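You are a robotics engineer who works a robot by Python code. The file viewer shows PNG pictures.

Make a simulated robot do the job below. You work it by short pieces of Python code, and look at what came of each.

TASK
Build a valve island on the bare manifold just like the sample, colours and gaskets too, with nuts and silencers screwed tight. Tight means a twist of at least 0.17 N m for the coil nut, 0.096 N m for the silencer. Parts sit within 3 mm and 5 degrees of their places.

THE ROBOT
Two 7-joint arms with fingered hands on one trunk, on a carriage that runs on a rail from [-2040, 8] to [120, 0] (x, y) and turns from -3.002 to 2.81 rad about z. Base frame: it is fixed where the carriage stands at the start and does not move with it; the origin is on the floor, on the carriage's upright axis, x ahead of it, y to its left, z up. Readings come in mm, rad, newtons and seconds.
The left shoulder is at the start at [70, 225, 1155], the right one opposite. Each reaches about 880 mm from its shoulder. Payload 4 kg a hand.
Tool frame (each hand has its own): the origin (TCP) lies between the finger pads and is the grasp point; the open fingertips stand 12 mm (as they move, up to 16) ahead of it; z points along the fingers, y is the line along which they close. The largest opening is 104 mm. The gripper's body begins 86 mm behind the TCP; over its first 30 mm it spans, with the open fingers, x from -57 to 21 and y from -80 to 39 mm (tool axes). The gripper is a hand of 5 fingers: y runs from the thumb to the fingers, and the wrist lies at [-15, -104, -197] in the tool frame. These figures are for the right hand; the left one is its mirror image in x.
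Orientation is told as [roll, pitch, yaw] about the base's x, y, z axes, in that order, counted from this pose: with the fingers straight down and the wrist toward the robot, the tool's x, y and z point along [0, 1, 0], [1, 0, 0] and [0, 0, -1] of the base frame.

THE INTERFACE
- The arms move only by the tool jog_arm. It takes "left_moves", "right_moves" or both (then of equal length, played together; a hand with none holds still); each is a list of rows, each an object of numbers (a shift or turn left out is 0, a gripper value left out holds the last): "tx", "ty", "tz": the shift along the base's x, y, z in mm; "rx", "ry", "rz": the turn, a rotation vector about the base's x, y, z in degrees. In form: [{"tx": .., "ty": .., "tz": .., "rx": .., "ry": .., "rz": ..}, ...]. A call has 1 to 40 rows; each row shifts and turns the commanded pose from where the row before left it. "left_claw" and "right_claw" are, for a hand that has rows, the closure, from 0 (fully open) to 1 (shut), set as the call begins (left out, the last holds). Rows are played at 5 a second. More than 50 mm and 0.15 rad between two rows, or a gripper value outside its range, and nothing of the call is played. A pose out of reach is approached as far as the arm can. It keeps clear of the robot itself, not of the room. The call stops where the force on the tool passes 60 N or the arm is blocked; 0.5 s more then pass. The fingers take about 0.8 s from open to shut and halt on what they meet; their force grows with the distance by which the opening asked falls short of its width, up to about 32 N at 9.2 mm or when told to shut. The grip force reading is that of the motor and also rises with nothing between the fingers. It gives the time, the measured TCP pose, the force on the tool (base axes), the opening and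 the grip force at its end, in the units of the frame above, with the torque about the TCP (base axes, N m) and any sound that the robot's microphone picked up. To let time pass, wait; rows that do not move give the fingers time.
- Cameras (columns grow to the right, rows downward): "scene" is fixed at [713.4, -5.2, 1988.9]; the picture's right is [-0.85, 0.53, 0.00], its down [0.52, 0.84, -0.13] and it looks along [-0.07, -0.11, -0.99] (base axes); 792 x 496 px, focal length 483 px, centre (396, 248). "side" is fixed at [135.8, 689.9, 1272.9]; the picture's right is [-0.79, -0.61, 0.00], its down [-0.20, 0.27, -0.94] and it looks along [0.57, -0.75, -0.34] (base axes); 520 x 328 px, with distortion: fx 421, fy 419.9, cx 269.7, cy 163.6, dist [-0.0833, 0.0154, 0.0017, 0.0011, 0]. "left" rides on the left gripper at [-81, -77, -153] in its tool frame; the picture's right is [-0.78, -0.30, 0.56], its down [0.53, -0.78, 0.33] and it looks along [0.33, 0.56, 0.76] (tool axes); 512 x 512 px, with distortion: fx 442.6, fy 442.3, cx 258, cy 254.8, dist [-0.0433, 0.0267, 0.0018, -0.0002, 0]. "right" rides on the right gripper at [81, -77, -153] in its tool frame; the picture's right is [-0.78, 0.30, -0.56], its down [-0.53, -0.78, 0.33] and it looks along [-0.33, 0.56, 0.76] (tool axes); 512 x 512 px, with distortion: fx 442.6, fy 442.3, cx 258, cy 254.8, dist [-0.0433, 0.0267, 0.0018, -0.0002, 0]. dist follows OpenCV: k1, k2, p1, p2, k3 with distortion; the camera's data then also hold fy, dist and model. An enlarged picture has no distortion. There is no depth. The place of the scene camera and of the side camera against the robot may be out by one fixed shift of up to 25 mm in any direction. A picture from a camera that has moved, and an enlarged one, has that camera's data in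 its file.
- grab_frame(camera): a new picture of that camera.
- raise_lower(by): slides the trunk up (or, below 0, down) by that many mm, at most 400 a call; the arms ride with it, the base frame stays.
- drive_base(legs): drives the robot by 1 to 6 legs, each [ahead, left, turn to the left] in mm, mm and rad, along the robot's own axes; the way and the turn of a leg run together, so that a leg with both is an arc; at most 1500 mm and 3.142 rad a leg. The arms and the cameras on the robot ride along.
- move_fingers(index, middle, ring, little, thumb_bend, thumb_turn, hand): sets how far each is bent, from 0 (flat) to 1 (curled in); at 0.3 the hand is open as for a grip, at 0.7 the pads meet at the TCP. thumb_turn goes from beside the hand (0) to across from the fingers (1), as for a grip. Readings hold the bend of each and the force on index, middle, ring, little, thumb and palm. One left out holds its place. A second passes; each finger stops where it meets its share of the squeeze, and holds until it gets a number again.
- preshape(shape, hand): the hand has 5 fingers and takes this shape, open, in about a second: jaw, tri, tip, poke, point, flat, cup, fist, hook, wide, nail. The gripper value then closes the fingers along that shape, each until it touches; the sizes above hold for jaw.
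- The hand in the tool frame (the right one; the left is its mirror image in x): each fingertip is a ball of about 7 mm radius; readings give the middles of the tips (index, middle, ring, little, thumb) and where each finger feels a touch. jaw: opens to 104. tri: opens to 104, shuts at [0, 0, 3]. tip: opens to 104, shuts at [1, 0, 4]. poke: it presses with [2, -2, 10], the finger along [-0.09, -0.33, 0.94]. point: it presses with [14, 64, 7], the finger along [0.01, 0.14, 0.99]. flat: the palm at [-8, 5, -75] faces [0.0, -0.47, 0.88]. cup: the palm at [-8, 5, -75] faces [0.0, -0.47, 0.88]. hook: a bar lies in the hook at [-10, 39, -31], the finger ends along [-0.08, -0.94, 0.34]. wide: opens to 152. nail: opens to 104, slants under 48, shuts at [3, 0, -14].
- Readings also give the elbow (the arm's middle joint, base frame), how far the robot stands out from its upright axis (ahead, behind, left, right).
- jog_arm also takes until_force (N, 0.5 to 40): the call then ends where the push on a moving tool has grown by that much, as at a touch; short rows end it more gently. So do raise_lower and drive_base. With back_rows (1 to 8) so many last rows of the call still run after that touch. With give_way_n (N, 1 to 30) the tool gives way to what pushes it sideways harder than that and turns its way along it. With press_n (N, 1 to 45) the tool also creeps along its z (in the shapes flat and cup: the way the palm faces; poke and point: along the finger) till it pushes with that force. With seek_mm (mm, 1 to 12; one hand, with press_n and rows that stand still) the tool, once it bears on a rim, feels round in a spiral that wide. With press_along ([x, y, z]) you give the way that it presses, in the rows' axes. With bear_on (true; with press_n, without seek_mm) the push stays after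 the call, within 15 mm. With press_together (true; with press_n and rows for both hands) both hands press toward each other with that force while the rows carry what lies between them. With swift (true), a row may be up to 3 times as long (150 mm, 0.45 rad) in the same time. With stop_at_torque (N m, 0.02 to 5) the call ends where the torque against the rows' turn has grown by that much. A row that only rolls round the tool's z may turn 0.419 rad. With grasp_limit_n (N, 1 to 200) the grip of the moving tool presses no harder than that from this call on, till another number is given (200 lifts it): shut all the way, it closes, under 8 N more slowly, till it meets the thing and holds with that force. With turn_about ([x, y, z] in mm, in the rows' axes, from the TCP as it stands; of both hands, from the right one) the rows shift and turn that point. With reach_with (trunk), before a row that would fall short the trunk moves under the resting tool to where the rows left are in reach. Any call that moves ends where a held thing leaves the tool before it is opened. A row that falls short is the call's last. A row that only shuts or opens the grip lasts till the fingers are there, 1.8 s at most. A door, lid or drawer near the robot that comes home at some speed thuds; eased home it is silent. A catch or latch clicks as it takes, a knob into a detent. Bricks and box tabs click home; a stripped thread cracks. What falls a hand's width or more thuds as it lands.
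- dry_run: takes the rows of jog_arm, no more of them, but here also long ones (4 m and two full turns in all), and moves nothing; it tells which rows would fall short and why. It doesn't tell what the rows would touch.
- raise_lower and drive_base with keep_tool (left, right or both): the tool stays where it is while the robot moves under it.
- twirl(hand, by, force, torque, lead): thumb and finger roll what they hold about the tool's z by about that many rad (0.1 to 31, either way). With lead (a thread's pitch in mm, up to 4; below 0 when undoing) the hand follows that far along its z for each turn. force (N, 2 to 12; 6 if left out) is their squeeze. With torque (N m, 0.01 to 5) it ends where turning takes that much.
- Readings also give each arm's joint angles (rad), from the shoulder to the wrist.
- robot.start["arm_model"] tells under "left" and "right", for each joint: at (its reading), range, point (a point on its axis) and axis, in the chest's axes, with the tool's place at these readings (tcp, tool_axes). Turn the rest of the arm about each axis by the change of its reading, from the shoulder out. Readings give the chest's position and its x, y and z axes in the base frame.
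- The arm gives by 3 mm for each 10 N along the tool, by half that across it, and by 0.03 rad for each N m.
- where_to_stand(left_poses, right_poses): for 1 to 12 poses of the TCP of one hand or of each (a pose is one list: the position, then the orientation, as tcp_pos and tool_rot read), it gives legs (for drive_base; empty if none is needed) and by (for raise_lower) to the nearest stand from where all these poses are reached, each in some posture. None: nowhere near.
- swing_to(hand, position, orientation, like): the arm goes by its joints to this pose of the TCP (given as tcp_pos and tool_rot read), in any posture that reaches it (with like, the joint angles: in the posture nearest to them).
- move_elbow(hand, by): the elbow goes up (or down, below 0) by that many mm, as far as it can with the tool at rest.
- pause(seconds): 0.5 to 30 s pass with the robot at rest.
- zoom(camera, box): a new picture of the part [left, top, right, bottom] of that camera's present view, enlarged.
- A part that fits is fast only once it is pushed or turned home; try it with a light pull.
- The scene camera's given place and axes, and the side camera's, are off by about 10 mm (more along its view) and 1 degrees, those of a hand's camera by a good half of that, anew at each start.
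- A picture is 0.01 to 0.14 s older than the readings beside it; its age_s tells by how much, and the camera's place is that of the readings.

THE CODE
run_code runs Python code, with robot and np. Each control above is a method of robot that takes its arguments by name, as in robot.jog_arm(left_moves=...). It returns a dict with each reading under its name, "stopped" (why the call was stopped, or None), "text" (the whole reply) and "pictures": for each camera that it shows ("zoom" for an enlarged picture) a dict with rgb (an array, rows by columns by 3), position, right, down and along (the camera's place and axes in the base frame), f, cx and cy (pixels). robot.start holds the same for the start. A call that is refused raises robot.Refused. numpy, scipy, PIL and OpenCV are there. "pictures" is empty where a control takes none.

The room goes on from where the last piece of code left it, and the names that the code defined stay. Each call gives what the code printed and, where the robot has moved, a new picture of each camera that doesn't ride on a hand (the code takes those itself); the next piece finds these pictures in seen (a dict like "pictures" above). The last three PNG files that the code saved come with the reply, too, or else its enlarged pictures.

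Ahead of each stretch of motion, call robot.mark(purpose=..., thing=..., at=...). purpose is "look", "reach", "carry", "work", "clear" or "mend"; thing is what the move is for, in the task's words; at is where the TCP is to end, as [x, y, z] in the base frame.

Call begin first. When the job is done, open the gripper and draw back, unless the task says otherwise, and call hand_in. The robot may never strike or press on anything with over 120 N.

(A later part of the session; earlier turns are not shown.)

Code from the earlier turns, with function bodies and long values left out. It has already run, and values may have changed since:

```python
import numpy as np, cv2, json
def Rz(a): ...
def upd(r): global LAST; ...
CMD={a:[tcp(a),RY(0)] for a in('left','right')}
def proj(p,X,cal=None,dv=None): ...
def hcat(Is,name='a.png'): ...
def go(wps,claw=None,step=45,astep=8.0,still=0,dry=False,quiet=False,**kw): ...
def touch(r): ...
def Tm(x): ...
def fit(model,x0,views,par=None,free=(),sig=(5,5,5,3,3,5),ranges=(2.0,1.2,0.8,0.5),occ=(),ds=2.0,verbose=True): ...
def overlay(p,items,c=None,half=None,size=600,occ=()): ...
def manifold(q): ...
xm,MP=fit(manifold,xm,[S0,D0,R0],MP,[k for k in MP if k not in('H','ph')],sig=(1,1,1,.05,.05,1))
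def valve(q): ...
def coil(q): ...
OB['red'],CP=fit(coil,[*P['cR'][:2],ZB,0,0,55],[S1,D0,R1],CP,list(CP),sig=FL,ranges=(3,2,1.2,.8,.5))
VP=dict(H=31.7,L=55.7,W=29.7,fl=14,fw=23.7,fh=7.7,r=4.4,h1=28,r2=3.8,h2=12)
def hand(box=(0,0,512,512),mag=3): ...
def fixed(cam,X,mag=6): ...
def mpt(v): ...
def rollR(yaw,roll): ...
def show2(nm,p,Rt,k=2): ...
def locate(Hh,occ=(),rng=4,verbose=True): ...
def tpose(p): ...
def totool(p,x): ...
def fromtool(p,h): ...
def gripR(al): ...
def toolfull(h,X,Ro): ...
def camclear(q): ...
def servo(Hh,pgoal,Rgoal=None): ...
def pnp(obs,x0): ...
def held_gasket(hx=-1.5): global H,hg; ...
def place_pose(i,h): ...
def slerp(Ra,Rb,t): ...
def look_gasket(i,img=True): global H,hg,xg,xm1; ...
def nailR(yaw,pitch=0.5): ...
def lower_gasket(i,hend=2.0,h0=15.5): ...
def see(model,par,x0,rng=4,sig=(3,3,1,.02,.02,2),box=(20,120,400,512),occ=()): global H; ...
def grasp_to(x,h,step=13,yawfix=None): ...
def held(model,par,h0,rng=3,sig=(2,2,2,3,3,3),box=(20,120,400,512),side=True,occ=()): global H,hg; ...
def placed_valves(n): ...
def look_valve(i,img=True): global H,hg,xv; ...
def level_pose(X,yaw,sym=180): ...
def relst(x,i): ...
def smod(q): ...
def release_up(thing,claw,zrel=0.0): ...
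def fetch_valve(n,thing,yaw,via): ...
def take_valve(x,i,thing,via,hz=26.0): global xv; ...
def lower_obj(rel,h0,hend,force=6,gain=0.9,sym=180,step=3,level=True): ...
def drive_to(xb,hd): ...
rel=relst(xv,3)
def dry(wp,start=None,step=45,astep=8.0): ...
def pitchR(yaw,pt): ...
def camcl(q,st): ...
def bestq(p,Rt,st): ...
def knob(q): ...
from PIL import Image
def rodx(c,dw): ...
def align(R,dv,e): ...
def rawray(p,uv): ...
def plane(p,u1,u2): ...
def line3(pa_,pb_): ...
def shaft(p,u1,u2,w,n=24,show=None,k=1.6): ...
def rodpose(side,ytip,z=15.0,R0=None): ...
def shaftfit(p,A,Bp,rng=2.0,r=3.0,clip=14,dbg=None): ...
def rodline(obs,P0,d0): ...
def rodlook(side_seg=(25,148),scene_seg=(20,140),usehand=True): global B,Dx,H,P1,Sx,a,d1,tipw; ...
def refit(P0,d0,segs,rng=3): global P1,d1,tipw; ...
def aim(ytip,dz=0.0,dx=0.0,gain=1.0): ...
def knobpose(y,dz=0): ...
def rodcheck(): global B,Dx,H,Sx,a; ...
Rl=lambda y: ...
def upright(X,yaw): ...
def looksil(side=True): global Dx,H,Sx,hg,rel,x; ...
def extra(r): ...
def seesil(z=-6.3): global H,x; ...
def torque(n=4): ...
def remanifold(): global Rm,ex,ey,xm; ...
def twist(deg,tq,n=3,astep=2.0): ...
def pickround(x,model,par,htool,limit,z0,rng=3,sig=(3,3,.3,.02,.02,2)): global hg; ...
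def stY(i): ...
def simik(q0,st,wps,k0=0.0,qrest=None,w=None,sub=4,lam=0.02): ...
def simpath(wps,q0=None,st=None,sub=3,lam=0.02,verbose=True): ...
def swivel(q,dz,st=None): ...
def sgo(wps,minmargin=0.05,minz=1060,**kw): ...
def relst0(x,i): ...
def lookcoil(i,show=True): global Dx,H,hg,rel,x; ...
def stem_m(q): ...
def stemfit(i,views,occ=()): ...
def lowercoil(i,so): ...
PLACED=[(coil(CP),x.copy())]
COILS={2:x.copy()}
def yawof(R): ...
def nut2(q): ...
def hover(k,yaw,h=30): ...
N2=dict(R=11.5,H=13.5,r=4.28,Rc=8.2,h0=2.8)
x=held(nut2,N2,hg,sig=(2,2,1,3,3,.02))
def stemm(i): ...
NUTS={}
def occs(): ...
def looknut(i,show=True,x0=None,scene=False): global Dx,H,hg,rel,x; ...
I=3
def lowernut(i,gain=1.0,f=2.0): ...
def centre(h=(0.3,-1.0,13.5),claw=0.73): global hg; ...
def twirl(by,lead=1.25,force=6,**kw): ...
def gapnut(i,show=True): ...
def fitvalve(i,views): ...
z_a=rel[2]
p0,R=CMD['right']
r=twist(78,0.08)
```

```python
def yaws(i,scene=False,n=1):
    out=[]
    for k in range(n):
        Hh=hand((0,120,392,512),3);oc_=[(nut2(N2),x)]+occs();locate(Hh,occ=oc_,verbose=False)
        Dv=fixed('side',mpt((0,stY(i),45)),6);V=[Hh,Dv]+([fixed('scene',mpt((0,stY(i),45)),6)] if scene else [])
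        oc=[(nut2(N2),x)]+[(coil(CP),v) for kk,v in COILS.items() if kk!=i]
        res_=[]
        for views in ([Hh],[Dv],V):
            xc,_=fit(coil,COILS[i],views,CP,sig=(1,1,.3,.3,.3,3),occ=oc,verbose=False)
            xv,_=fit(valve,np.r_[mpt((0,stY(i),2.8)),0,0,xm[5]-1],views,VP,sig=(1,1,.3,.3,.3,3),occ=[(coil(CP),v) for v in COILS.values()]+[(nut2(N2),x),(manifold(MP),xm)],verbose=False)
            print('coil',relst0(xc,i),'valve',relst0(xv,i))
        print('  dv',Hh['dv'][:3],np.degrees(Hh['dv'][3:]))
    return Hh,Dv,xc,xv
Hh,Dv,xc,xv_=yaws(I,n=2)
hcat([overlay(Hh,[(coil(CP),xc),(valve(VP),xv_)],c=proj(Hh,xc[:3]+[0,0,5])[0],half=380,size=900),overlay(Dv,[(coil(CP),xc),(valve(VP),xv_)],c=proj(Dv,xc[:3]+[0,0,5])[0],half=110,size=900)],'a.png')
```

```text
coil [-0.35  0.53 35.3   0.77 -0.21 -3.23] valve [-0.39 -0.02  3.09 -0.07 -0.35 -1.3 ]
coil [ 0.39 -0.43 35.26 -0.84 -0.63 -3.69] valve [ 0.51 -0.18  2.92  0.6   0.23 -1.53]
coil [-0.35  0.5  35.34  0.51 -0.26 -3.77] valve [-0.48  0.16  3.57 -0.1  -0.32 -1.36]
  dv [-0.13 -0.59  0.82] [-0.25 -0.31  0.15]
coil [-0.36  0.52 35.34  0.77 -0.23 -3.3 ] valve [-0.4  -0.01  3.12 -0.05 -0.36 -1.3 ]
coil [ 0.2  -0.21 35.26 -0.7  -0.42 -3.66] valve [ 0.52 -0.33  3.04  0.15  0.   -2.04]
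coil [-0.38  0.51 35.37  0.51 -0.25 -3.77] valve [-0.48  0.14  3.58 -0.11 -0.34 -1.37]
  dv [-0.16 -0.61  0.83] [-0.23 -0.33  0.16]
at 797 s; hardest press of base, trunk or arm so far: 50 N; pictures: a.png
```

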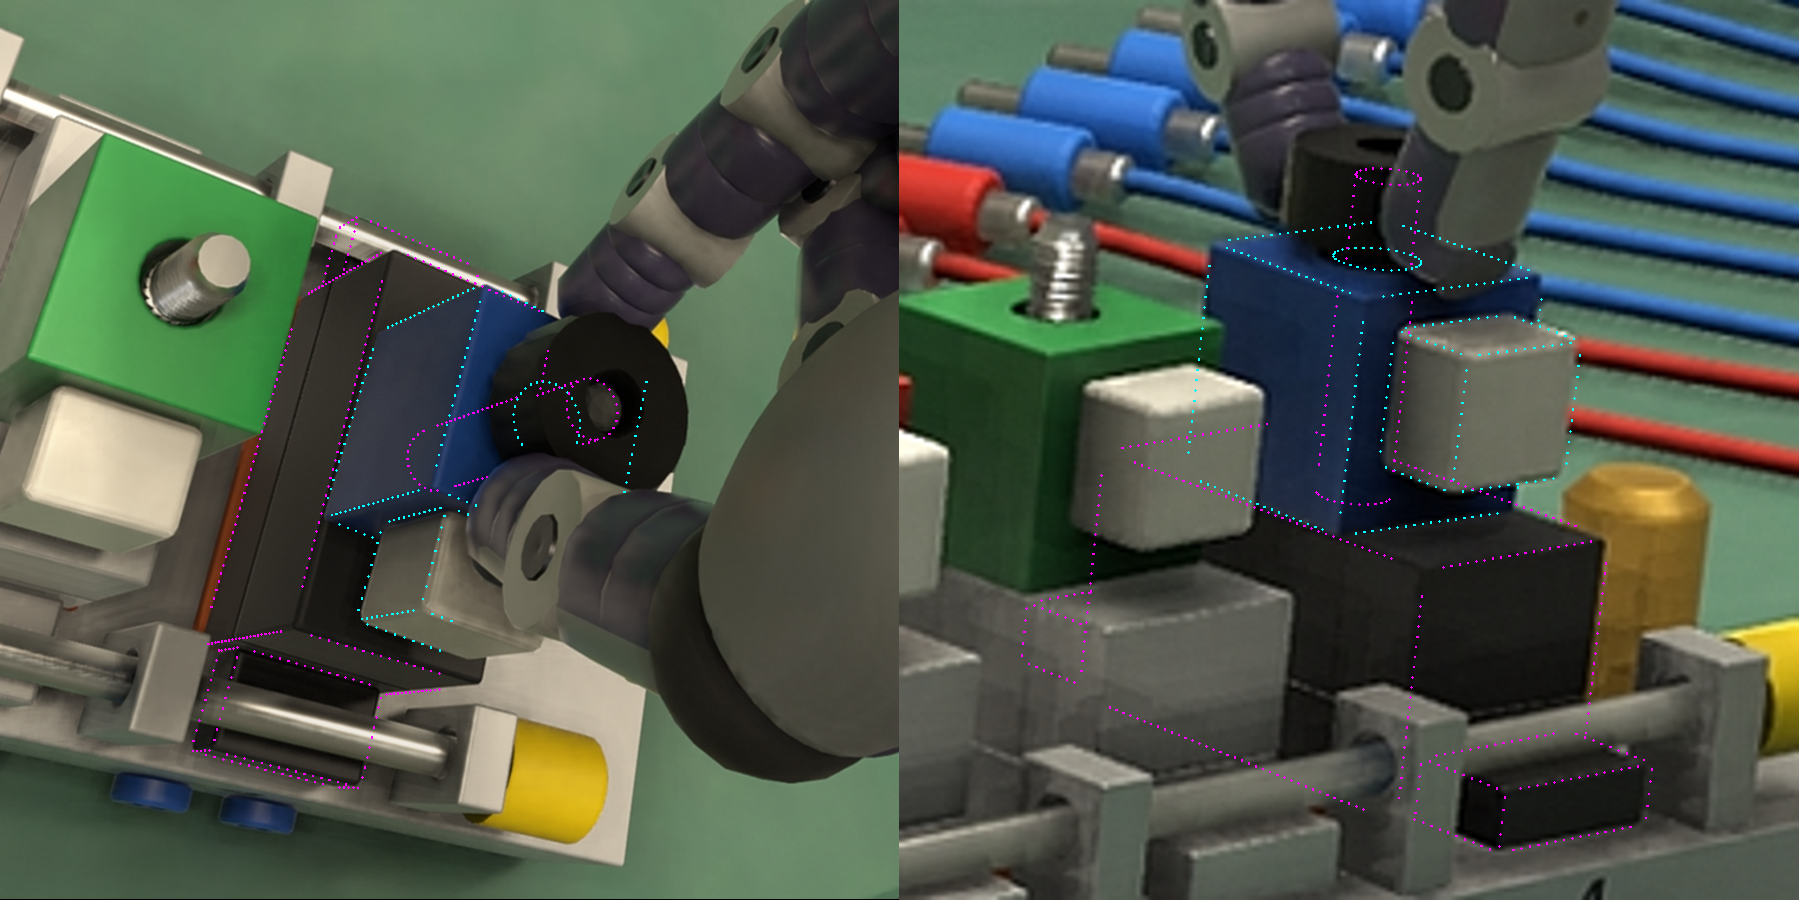

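```python
r=twist(12,0.10)
if not r['stopped']:
    T=[upd(robot.pause(seconds=0.5))['right_wrist_torque'][2] for _ in range(2)];print(T)
looknut(I,show=False);g=gapnut(I)
```

```text
t 798.7 stop: None | pos [583.5, -448.8, 966.4] rot [-0.29, -0.4, -45.09] F [1.0, -0.3, 0.9] T [-0.04, -0.01, 0.09] w 15.1 g 26.1 ff [24.1, 0.0, 0.1, 0.0, 22.8, 0.0] q [1.32, 2.15, -1.36, 2.3, 1.03, -1.33, 1.4]
    ["right joints allow a turn about the tool's z of: [1.745, -3.142]", 'hardest press of base, trunk or arm so far: 50 N', 'stops so far: 1']
   tips [0.7, 14.9, 3.9] [-8.3, -3.0, -59.3] [-1.6, -16.3, 2.7] touch [[-0.7, 12.3, 4.7], None, None, None, [-1.1, -12.6, 2.8]]
[0.09, 0.07]
nut rel [-0.88 -0.13 65.3 ] stem [0.65 0.37] tilt [-1.3 -1.9] in tool [-1.02 -0.48 12.3 ] shift [-0.39  0.31 -0.48]
coil rel [-0.58  0.74 35.47  0.95 -1.21 -2.8 ] gap 0.28 nut top 78.80
at 800 s; hardest press of base, trunk or arm so far: 50 N; pictures: scene, side, a.png
```

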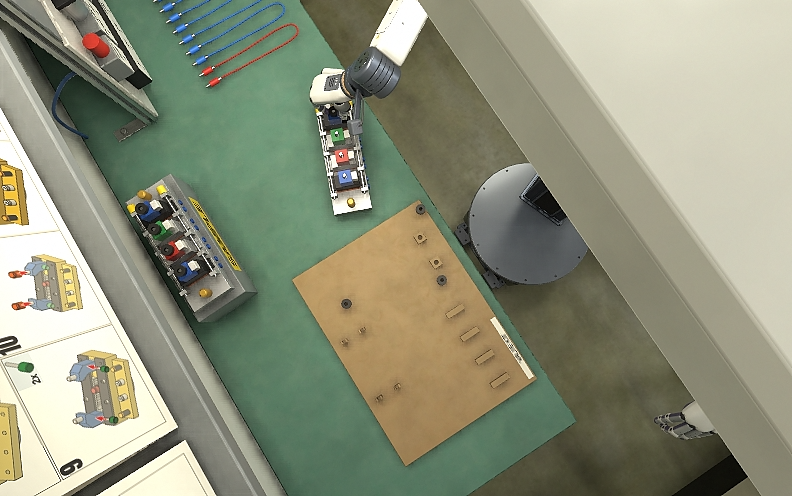

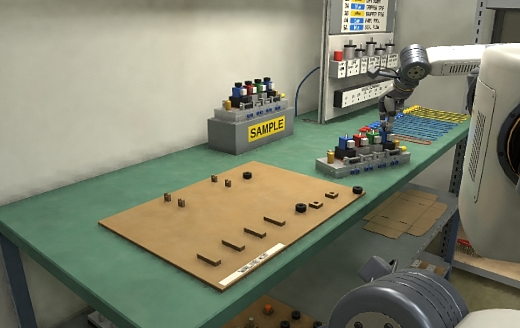

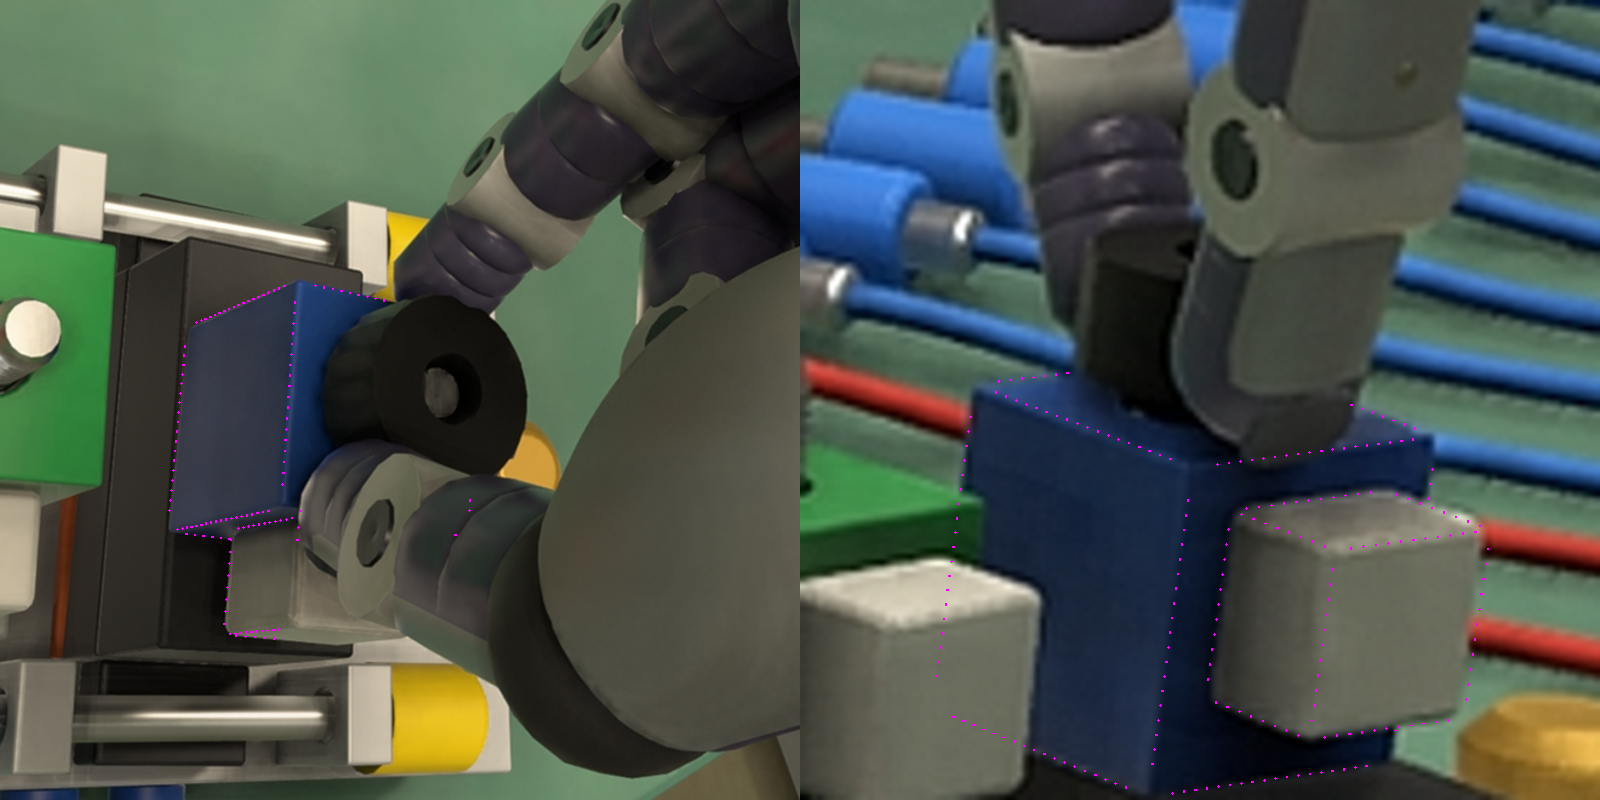

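```python
def twist(deg,tq,n=3,astep=2.0,dz=0.0):
    p0,R=CMD['right']
    wp=[(p0+[0,0,-dz],Rz(np.radians(-deg))@R)]
    m,q,E=simpath(wp,verbose=False)
    if m<0.05 or E[:,2].min()<1080: print('NOT GOING',m);return None
    r=go(wp,astep=astep,stop_at_torque=tq);touch(r);T=[r['right_wrist_torque'][2]]
    if r['stopped']:
        for i in range(n):
            r2=upd(robot.pause(seconds=0.5));T.append(r2['right_wrist_torque'][2])
        print('   torque',T,'mean %.3f'%np.mean(T),r2.get('right_mean force'));extra(r2)
    return r
r=twist(38,0.13,dz=0.7)
looknut(I,show=False);g=gapnut(I)
```

```text
t 804.7 stop: stopped in row 17 (right hand): the held thing left the tool; the commanded pose is now the measured one | pos [585.3, -454.6, 966.4] rot [-0.29, -0.52, -77.12] F [5.6, -6.4, -1.5] T [-0.03, 0.02, -0.02] w 6.8 g 26.1 ff [0.0, 0.1, 0.0, 0.1, 0.0, 0.0] q [1.26, 1.96, -1.28, 2.22, 1.06, -1.76, 1.94]
    ["right joints allow a turn about the tool's z of: [1.222, -3.665]", 'hardest press of base, trunk or arm so far: 50 N', 'stops so far: 1', 'stopped in row 17 (right hand): the held thing left the tool; the commanded pose is now the measured one']
   tips [1.9, 4.7, 1.4] [-8.3, -3.0, -59.3] [11.3, 6.9, -3.6] touch None
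   torque [-0.02, 0.03, 0.0, 0.01] mean 0.005 [3.61, -4.01, 0.06]
    ['hardest press of base, trunk or arm so far: 50 N', 'stops so far: 1']
nut rel [ 6.06 -0.7  67.77] stem [0.65 0.37] tilt [-4.7 -3.3] in tool [ 0.2  -1.98 11.72] shift [ 2.28 -2.13  1.34]
coil rel [-1.64  0.71 34.77  1.95 -2.25 -2.87] gap 3.45 nut top 81.27
at 807 s; hardest press of base, trunk or arm so far: 50 N; pictures: scene, side, a.png
```

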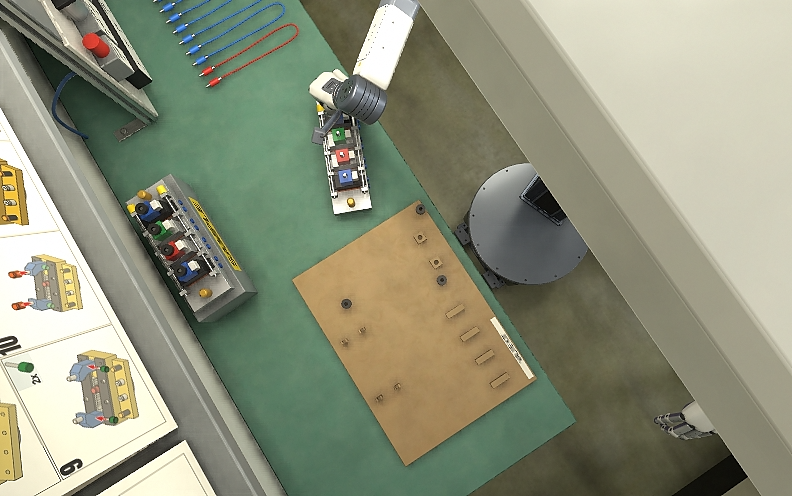

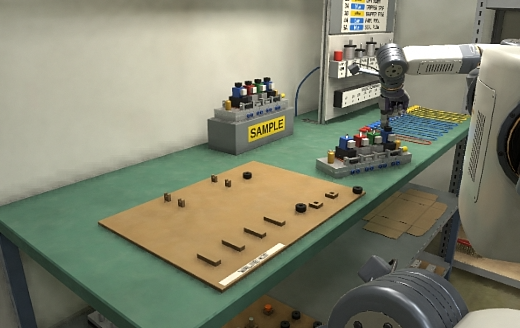

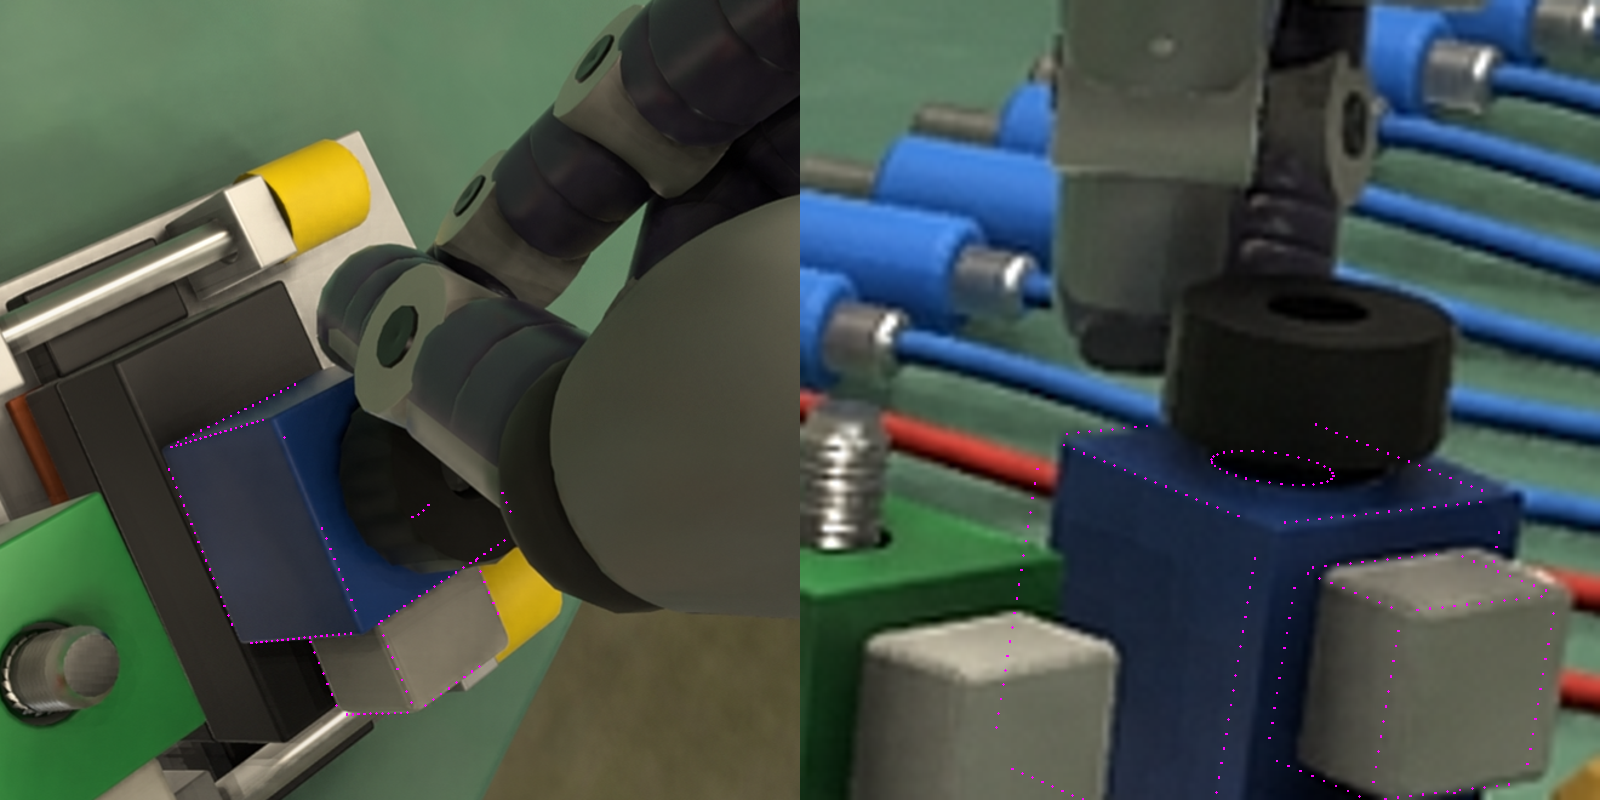

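```python
print(r['text'])
Dv=fixed('side',mpt((0,-20,40)),4);Sv=fixed('scene',mpt((0,0,30)),4);Hh=hand((0,0,512,512),3)
hcat([overlay(Dv,[(manifold(MP),xm)],c=proj(Dv,mpt((0,-20,40)))[0],half=200,size=900),overlay(Sv,[(manifold(MP),xm)],c=proj(Sv,mpt((0,0,30)))[0],half=240,size=900)],'a.png')
Image.fromarray(np.array(Hh['rgb'])).resize((900,900)).save('b.png')
```

```text
t: 804.7
left_tcp_pos: [289.3, 504.0, 892.6]
left_tool_rot: [0.003, 0.001, 0.35]
left_contact_force: [-0.2, 0.0, 0.5]
left_wrist_torque: [-0.02, -0.01, -0.01]
left_gripper_width: 103.7
left_gripper_force: 0.0
left_shape: jaw
left_bend: [0.3, 0.3, 0.3, 0.3, 0.3, 0.97]
left_finger forces: [0.0, 0.0, 0.0, 0.1, 0.0, 0.0]
left_fingertips: [[-5.8, 57.7, 3.3], [11.1, 58.4, 4.1], [27.8, 60.3, -0.5], [42.8, 56.6, -18.7], [-0.5, -59.0, 2.1]]
left_joint angles: [1.67, 2.073, -1.868, 2.435, -2.053, 0.883, -2.646]
left_elbow: [-133.8, 474.0, 1122.3]
right_tcp_pos: [585.3, -454.6, 966.4]
right_tool_rot: [-0.005, -0.009, -1.346]
right_contact_force: [5.6, -6.4, -1.5]
right_wrist_torque: [-0.03, 0.02, -0.02]
right_gripper_width: 6.8
right_gripper_force: 26.1
right_shape: tip
right_bend: [0.71, 1.0, 1.0, 1.0, 0.74, 0.97]
right_finger forces: [0.0, 0.1, 0.0, 0.1, 0.0, 0.0]
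right_fingertips: [[1.9, 4.7, 1.4], [-8.3, -3.0, -59.3], [-25.3, -4.3, -66.7], [-37.6, -5.0, -70.6], [11.3, 6.9, -3.6]]
right_joint angles: [1.262, 1.955, -1.279, 2.222, 1.059, -1.765, 1.936]
right_elbow: [277.3, -527.3, 1180.2]
right joints allow a turn about the tool's z of: [1.222, -3.665]
trunk travel left (down, up): [-640.0, 300.0]
robot x, y, heading: [119.8, 2.6, 0.349]
stands out: [408.0, 2277.0, 944.0, 628.0]
chest position: [122.4, -1.6, 1144.8]
chest axes: [[0.9392, 0.3432, -0.0003], [-0.3432, 0.9392, 0.0015], [0.0007, -0.0013, 1.0]]
hardest press of base, trunk or arm so far: 50 N
stops so far: 1
stopped in row 17 (right hand): the held thing left the tool; the commanded pose is now the measured one
at 807 s; hardest press of base, trunk or arm so far: 50 N; pictures: a.png, b.png
```

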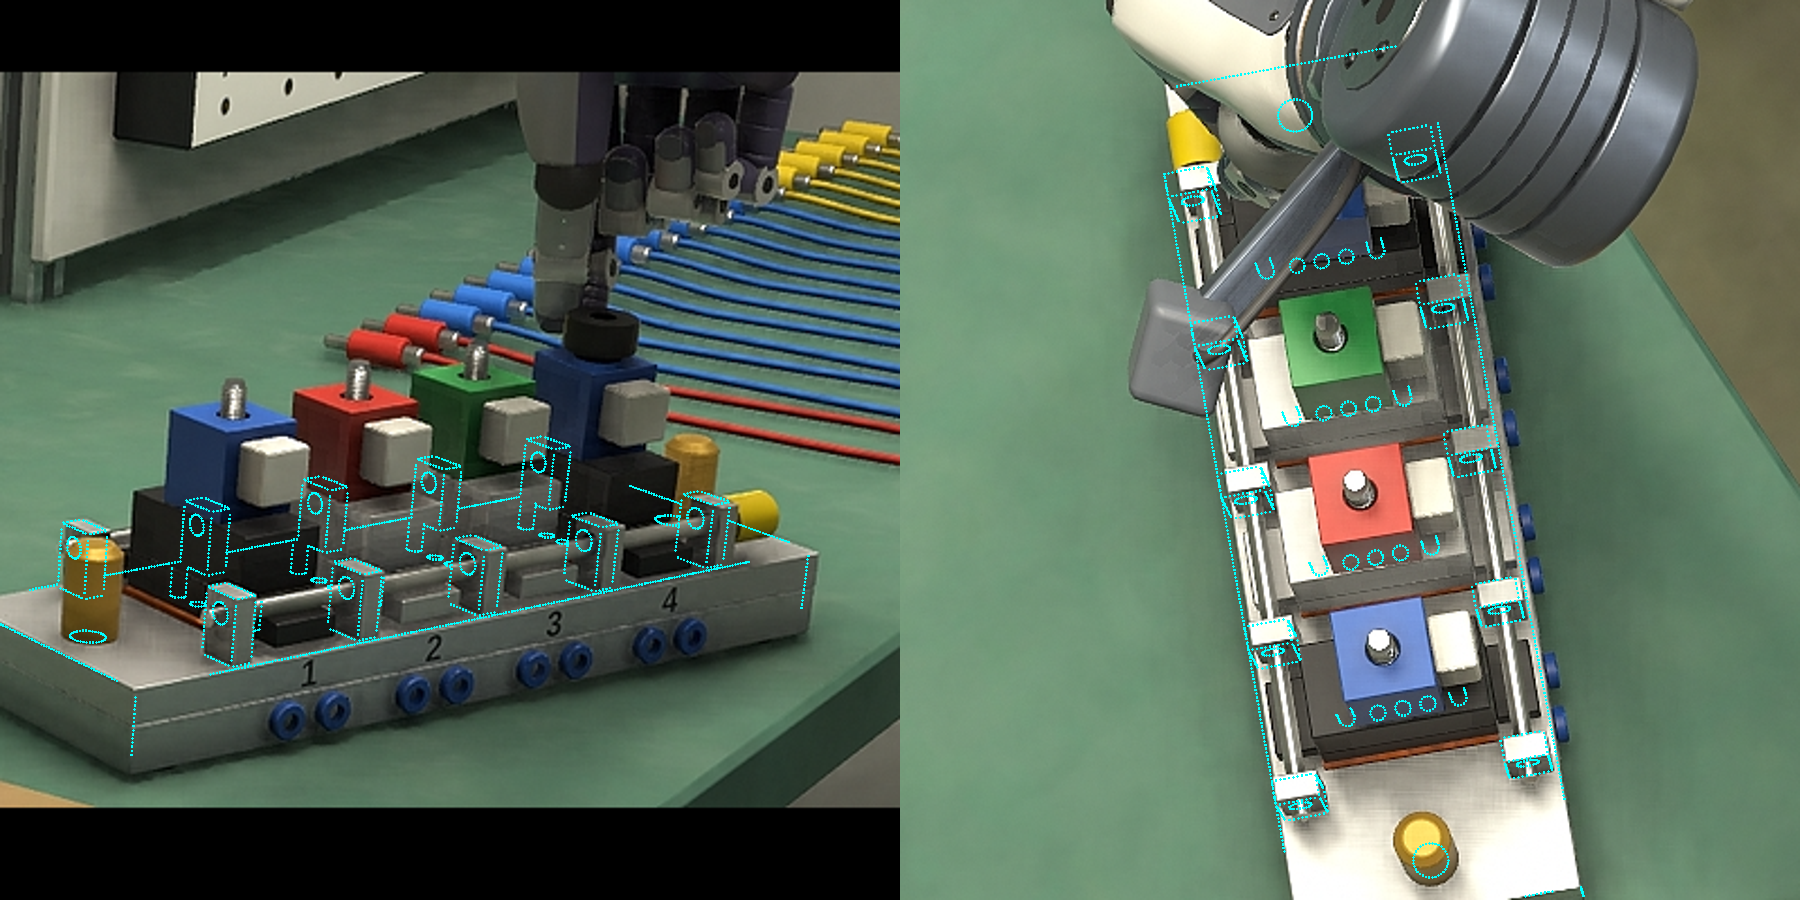

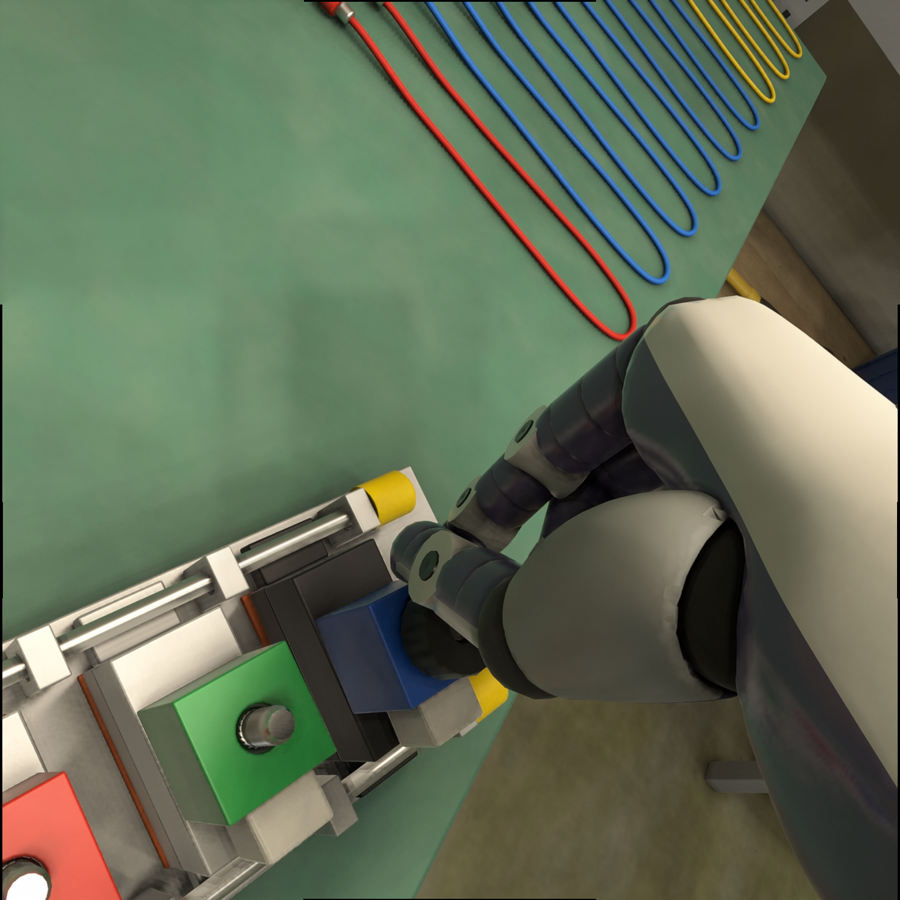

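```python
p0,R=CMD['right']
robot.mark(purpose="mend",thing="coil nut on station 4",at=list(map(float,p0+[2,-3,30])))
r=go([(p0+[2,-2.5,1],R),(p0+[3,-4,8],R),(p0+[3,-4,30],R)],step=8,until_force=10);touch(r)
xm_prev=xm.copy();remanifold()
Dv=fixed('side',mpt((0,-20,40)),4);Hh=hand((0,120,392,512),3)
hcat([overlay(Dv,[(manifold(MP),xm)],c=proj(Dv,mpt((0,-20,40)))[0],half=160,size=900),Image.fromarray(np.array(Hh['rgb'])).resize((900,900))],'a.png')
```

```text
t 807.4 stop: stopped in row 2 (right hand): the held thing left the tool; the commanded pose is now the measured one | pos [586.8, -455.1, 967.6] rot [-0.29, -0.57, -77.18] F [2.4, -3.7, -1.4] T [-0.06, 0.0, 0.02] w 1.8 g 25.8 ff [0.0, 0.1, 0.0, 0.1, 0.1, 0.0] q [1.26, 1.95, -1.28, 2.22, 1.06, -1.77, 1.93]
    ["right joints allow a turn about the tool's z of: [1.222, -3.665]", 'hardest press of base, trunk or arm so far: 50 N', 'stops so far: 1', 'stopped in row 2 (right hand): the held thing left the tool; the commanded pose is now the measured one']
   tips [2.4, 3.5, 1.8] [-9.3, -3.9, -56.2] [10.9, 6.2, -2.9] touch None
manifold [ 608.52 -379.53  888.93   -0.     -0.06  -22.85] moved [-2.19  0.2   0.   -0.    0.   -0.91]
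at 807 s; hardest press of base, trunk or arm so far: 50 N; pictures: scene, side, a.png
```

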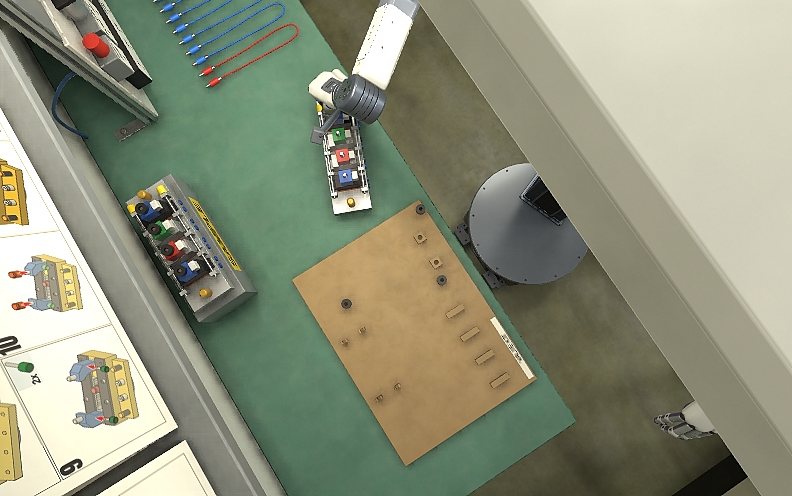

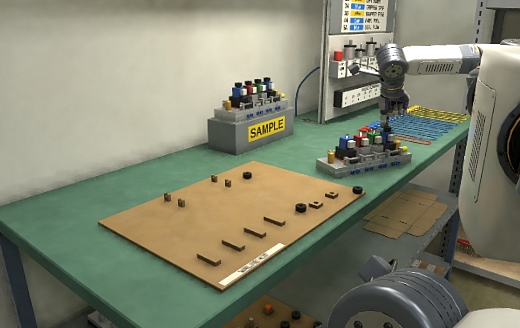

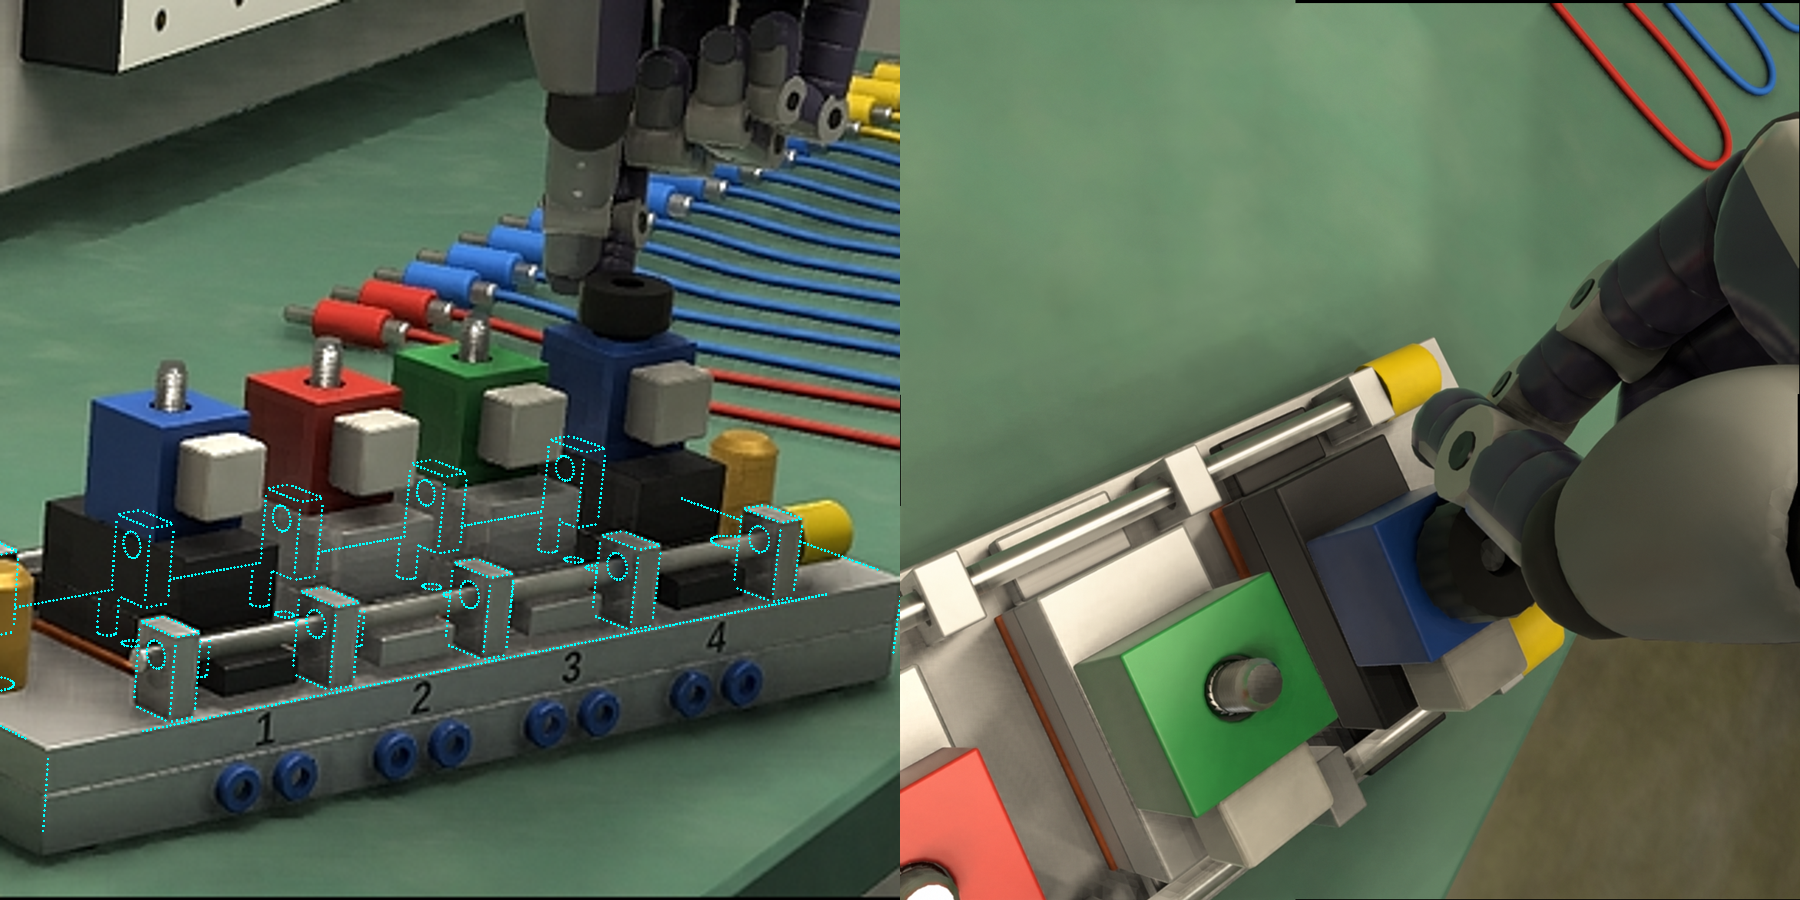

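```python
p0,R=CMD['right']
r=go([(p0+[2,-3,2],R),(p0+[4,-6,9],R),(p0+[4,-6,32],R)],step=8,claw=0.96,grasp_limit_n=4);touch(r)
xm_prev2=xm.copy();remanifold()
Dv=fixed('side',mpt((0,-20,40)),4);Hh=hand((0,120,392,512),3)
hcat([overlay(Dv,[(manifold(MP),xm)],c=proj(Dv,mpt((0,-20,40)))[0],half=160,size=900),Image.fromarray(np.array(Hh['rgb'])).resize((900,900))],'a.png')
```

```text
t 809.5 stop: None | pos [589.8, -460.0, 999.8] rot [-0.29, -0.52, -77.01] F [-0.1, 0.0, 0.1] T [-0.04, -0.01, -0.04] w 2.5 g 0.0 ff [0.0, 0.0, 0.0, 0.1, 0.0, 0.0] q [1.28, 1.95, -1.18, 2.18, 1.1, -1.83, 1.86]
    ["right joints allow a turn about the tool's z of: [2.094, -3.491]", 'hardest press of base, trunk or arm so far: 50 N', 'stops so far: 1']
   tips [1.0, 9.7, 4.4] [-9.0, -3.3, -46.3] [-0.3, -9.5, 2.7] touch None
manifold [ 608.26 -379.4   888.93   -0.     -0.06  -23.01] moved [-0.26  0.13 -0.   -0.   -0.   -0.17]
at 810 s; hardest press of base, trunk or arm so far: 50 N; pictures: scene, side, a.png
```

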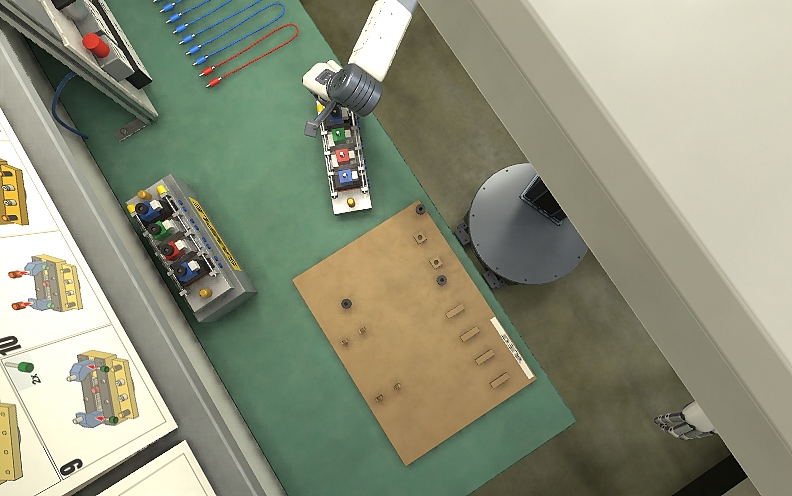

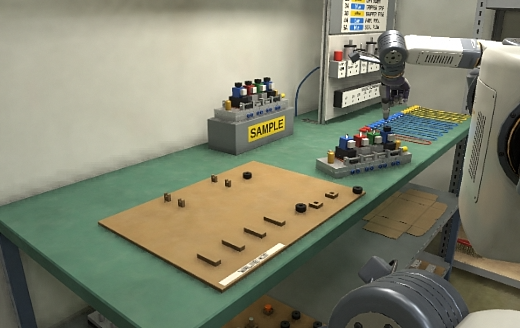

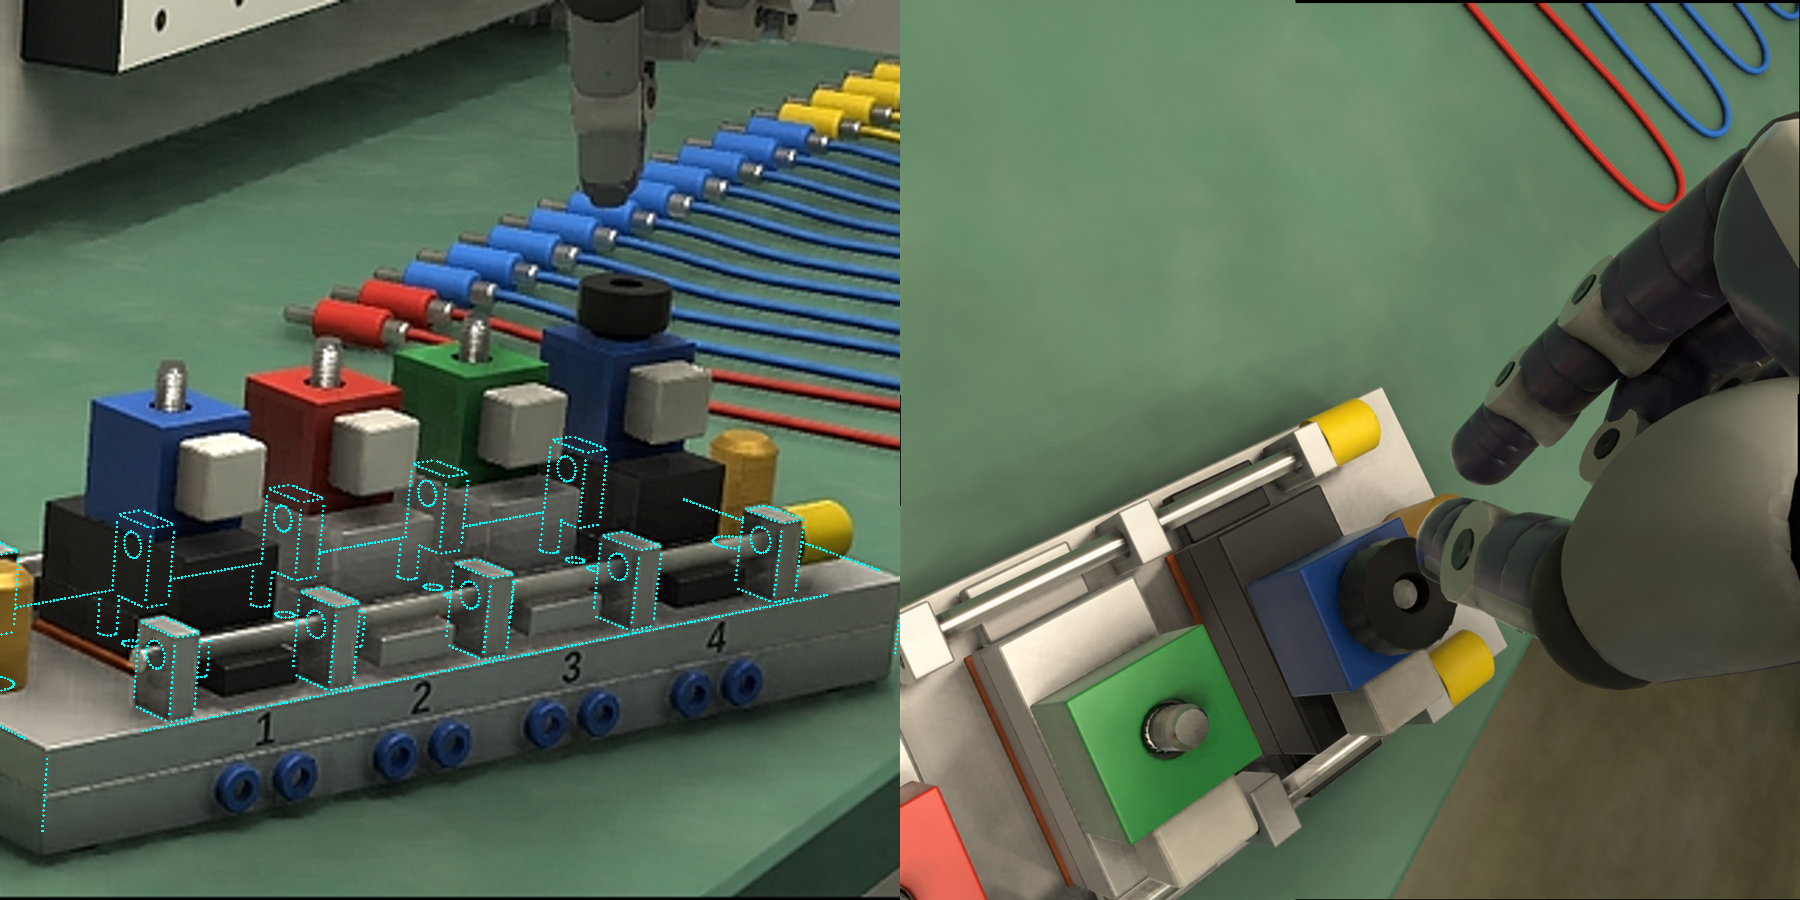

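```python
def carry_frame(xo,xa,xb):
    """pose xo that rode with the manifold from xa to xb"""
    ta,Ra=Tm(xa);tb,Rb=Tm(xb);y=np.array(xo,float);y[:3]=tb+Rb@Ra.T@(xo[:3]-ta);y[5]+=xb[5]-xa[5];return y
for k in COILS: COILS[k]=carry_frame(COILS[k],xm_prev,xm)
COILS[3]=np.r_[mpt((-0.3,stY(3),34.8)),0,0,xm[5]-2.8]
NUTS[3]=np.r_[mpt((-0.3,stY(3),65)),0,0,0]
PLACED[:]=[(coil(CP),v) for v in COILS.values()]
def survey(usehand=True,sts=(0,1,2,3),pic=True):
    V=[]
    if usehand:
        Hh=hand((0,120,392,512),3);locate(Hh,occ=occs(),verbose=False)
    ims=[]
    for i in sts:
        Dv=fixed('side',mpt((0,stY(i),45)),6);Sv=fixed('scene',mpt((0,stY(i),55)),6);V=[Dv,Sv]+([Hh] if usehand else [])
        on=[(nut2(N2),v) for v in NUTS.values()];oc=[(coil(CP),v) for kk,v in COILS.items() if kk!=i]
        xc,_=fit(coil,COILS[i],V,CP,sig=(1.5,1.5,.5,.5,.5,3),occ=on+oc,verbose=False);COILS[i]=xc
        ov=[(valve(VP),np.r_[mpt((0,stY(j),2.9)),0,0,xm[5]]) for j in range(4) if j!=i]
        xv,_=fit(valve,np.r_[mpt((0,stY(i),2.9)),0,0,xm[5]],V,VP,sig=(1.5,1.5,.5,.5,.5,2),occ=on+oc+ov+[(coil(CP),xc),(manifold(MP),xm)],verbose=False)
        s='st%d coil %s valve %s'%(i+1,relst0(xc,i),relst0(xv,i))
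        items=[(coil(CP),xc),(valve(VP),xv)]
        if i in NUTS:
            xn_,_=fit(nut2,NUTS[i],V,N2,sig=(1.5,1.5,1,.5,.5,.02),occ=[(nut2(N2),v) for kk,v in NUTS.items() if kk!=i],verbose=False);NUTS[i]=xn_;s+=' nut %s top %.2f'%(relst0(xn_,i)[:3],relst0(xn_,i)[2]+N2['H']);items.append((nut2(N2),xn_))
        print(s);ims.append(overlay(Dv,items,c=proj(Dv,mpt((0,stY(i),45)))[0],half=120,size=450))
    PLACED[:]=[(coil(CP),v) for v in COILS.values()]
    if pic: hcat(ims,'a.png')
survey()
```

```text
st1 coil [ 0.41 -0.52 34.92 -0.01 -0.35  0.75] valve [ 0.13 -0.23  2.92 -0.34 -0.23  0.06]
st2 coil [-0.43  0.82 34.89 -0.11 -0.14 -0.36] valve [-0.15  1.66  3.43  1.58 -0.16  0.88]
st3 coil [ 0.66  1.04 35.13  0.32 -0.43 -0.21] valve [ 0.73  0.76  3.75 -0.2  -0.36  0.13]
st4 coil [-0.15  1.15 35.17  0.61 -0.47 -2.11] valve [-0.08  0.37  3.09 -0.49 -0.3  -0.48] nut [-0.48  0.34 65.18] top 78.68
at 810 s; hardest press of base, trunk or arm so far: 50 N; pictures: a.png
```

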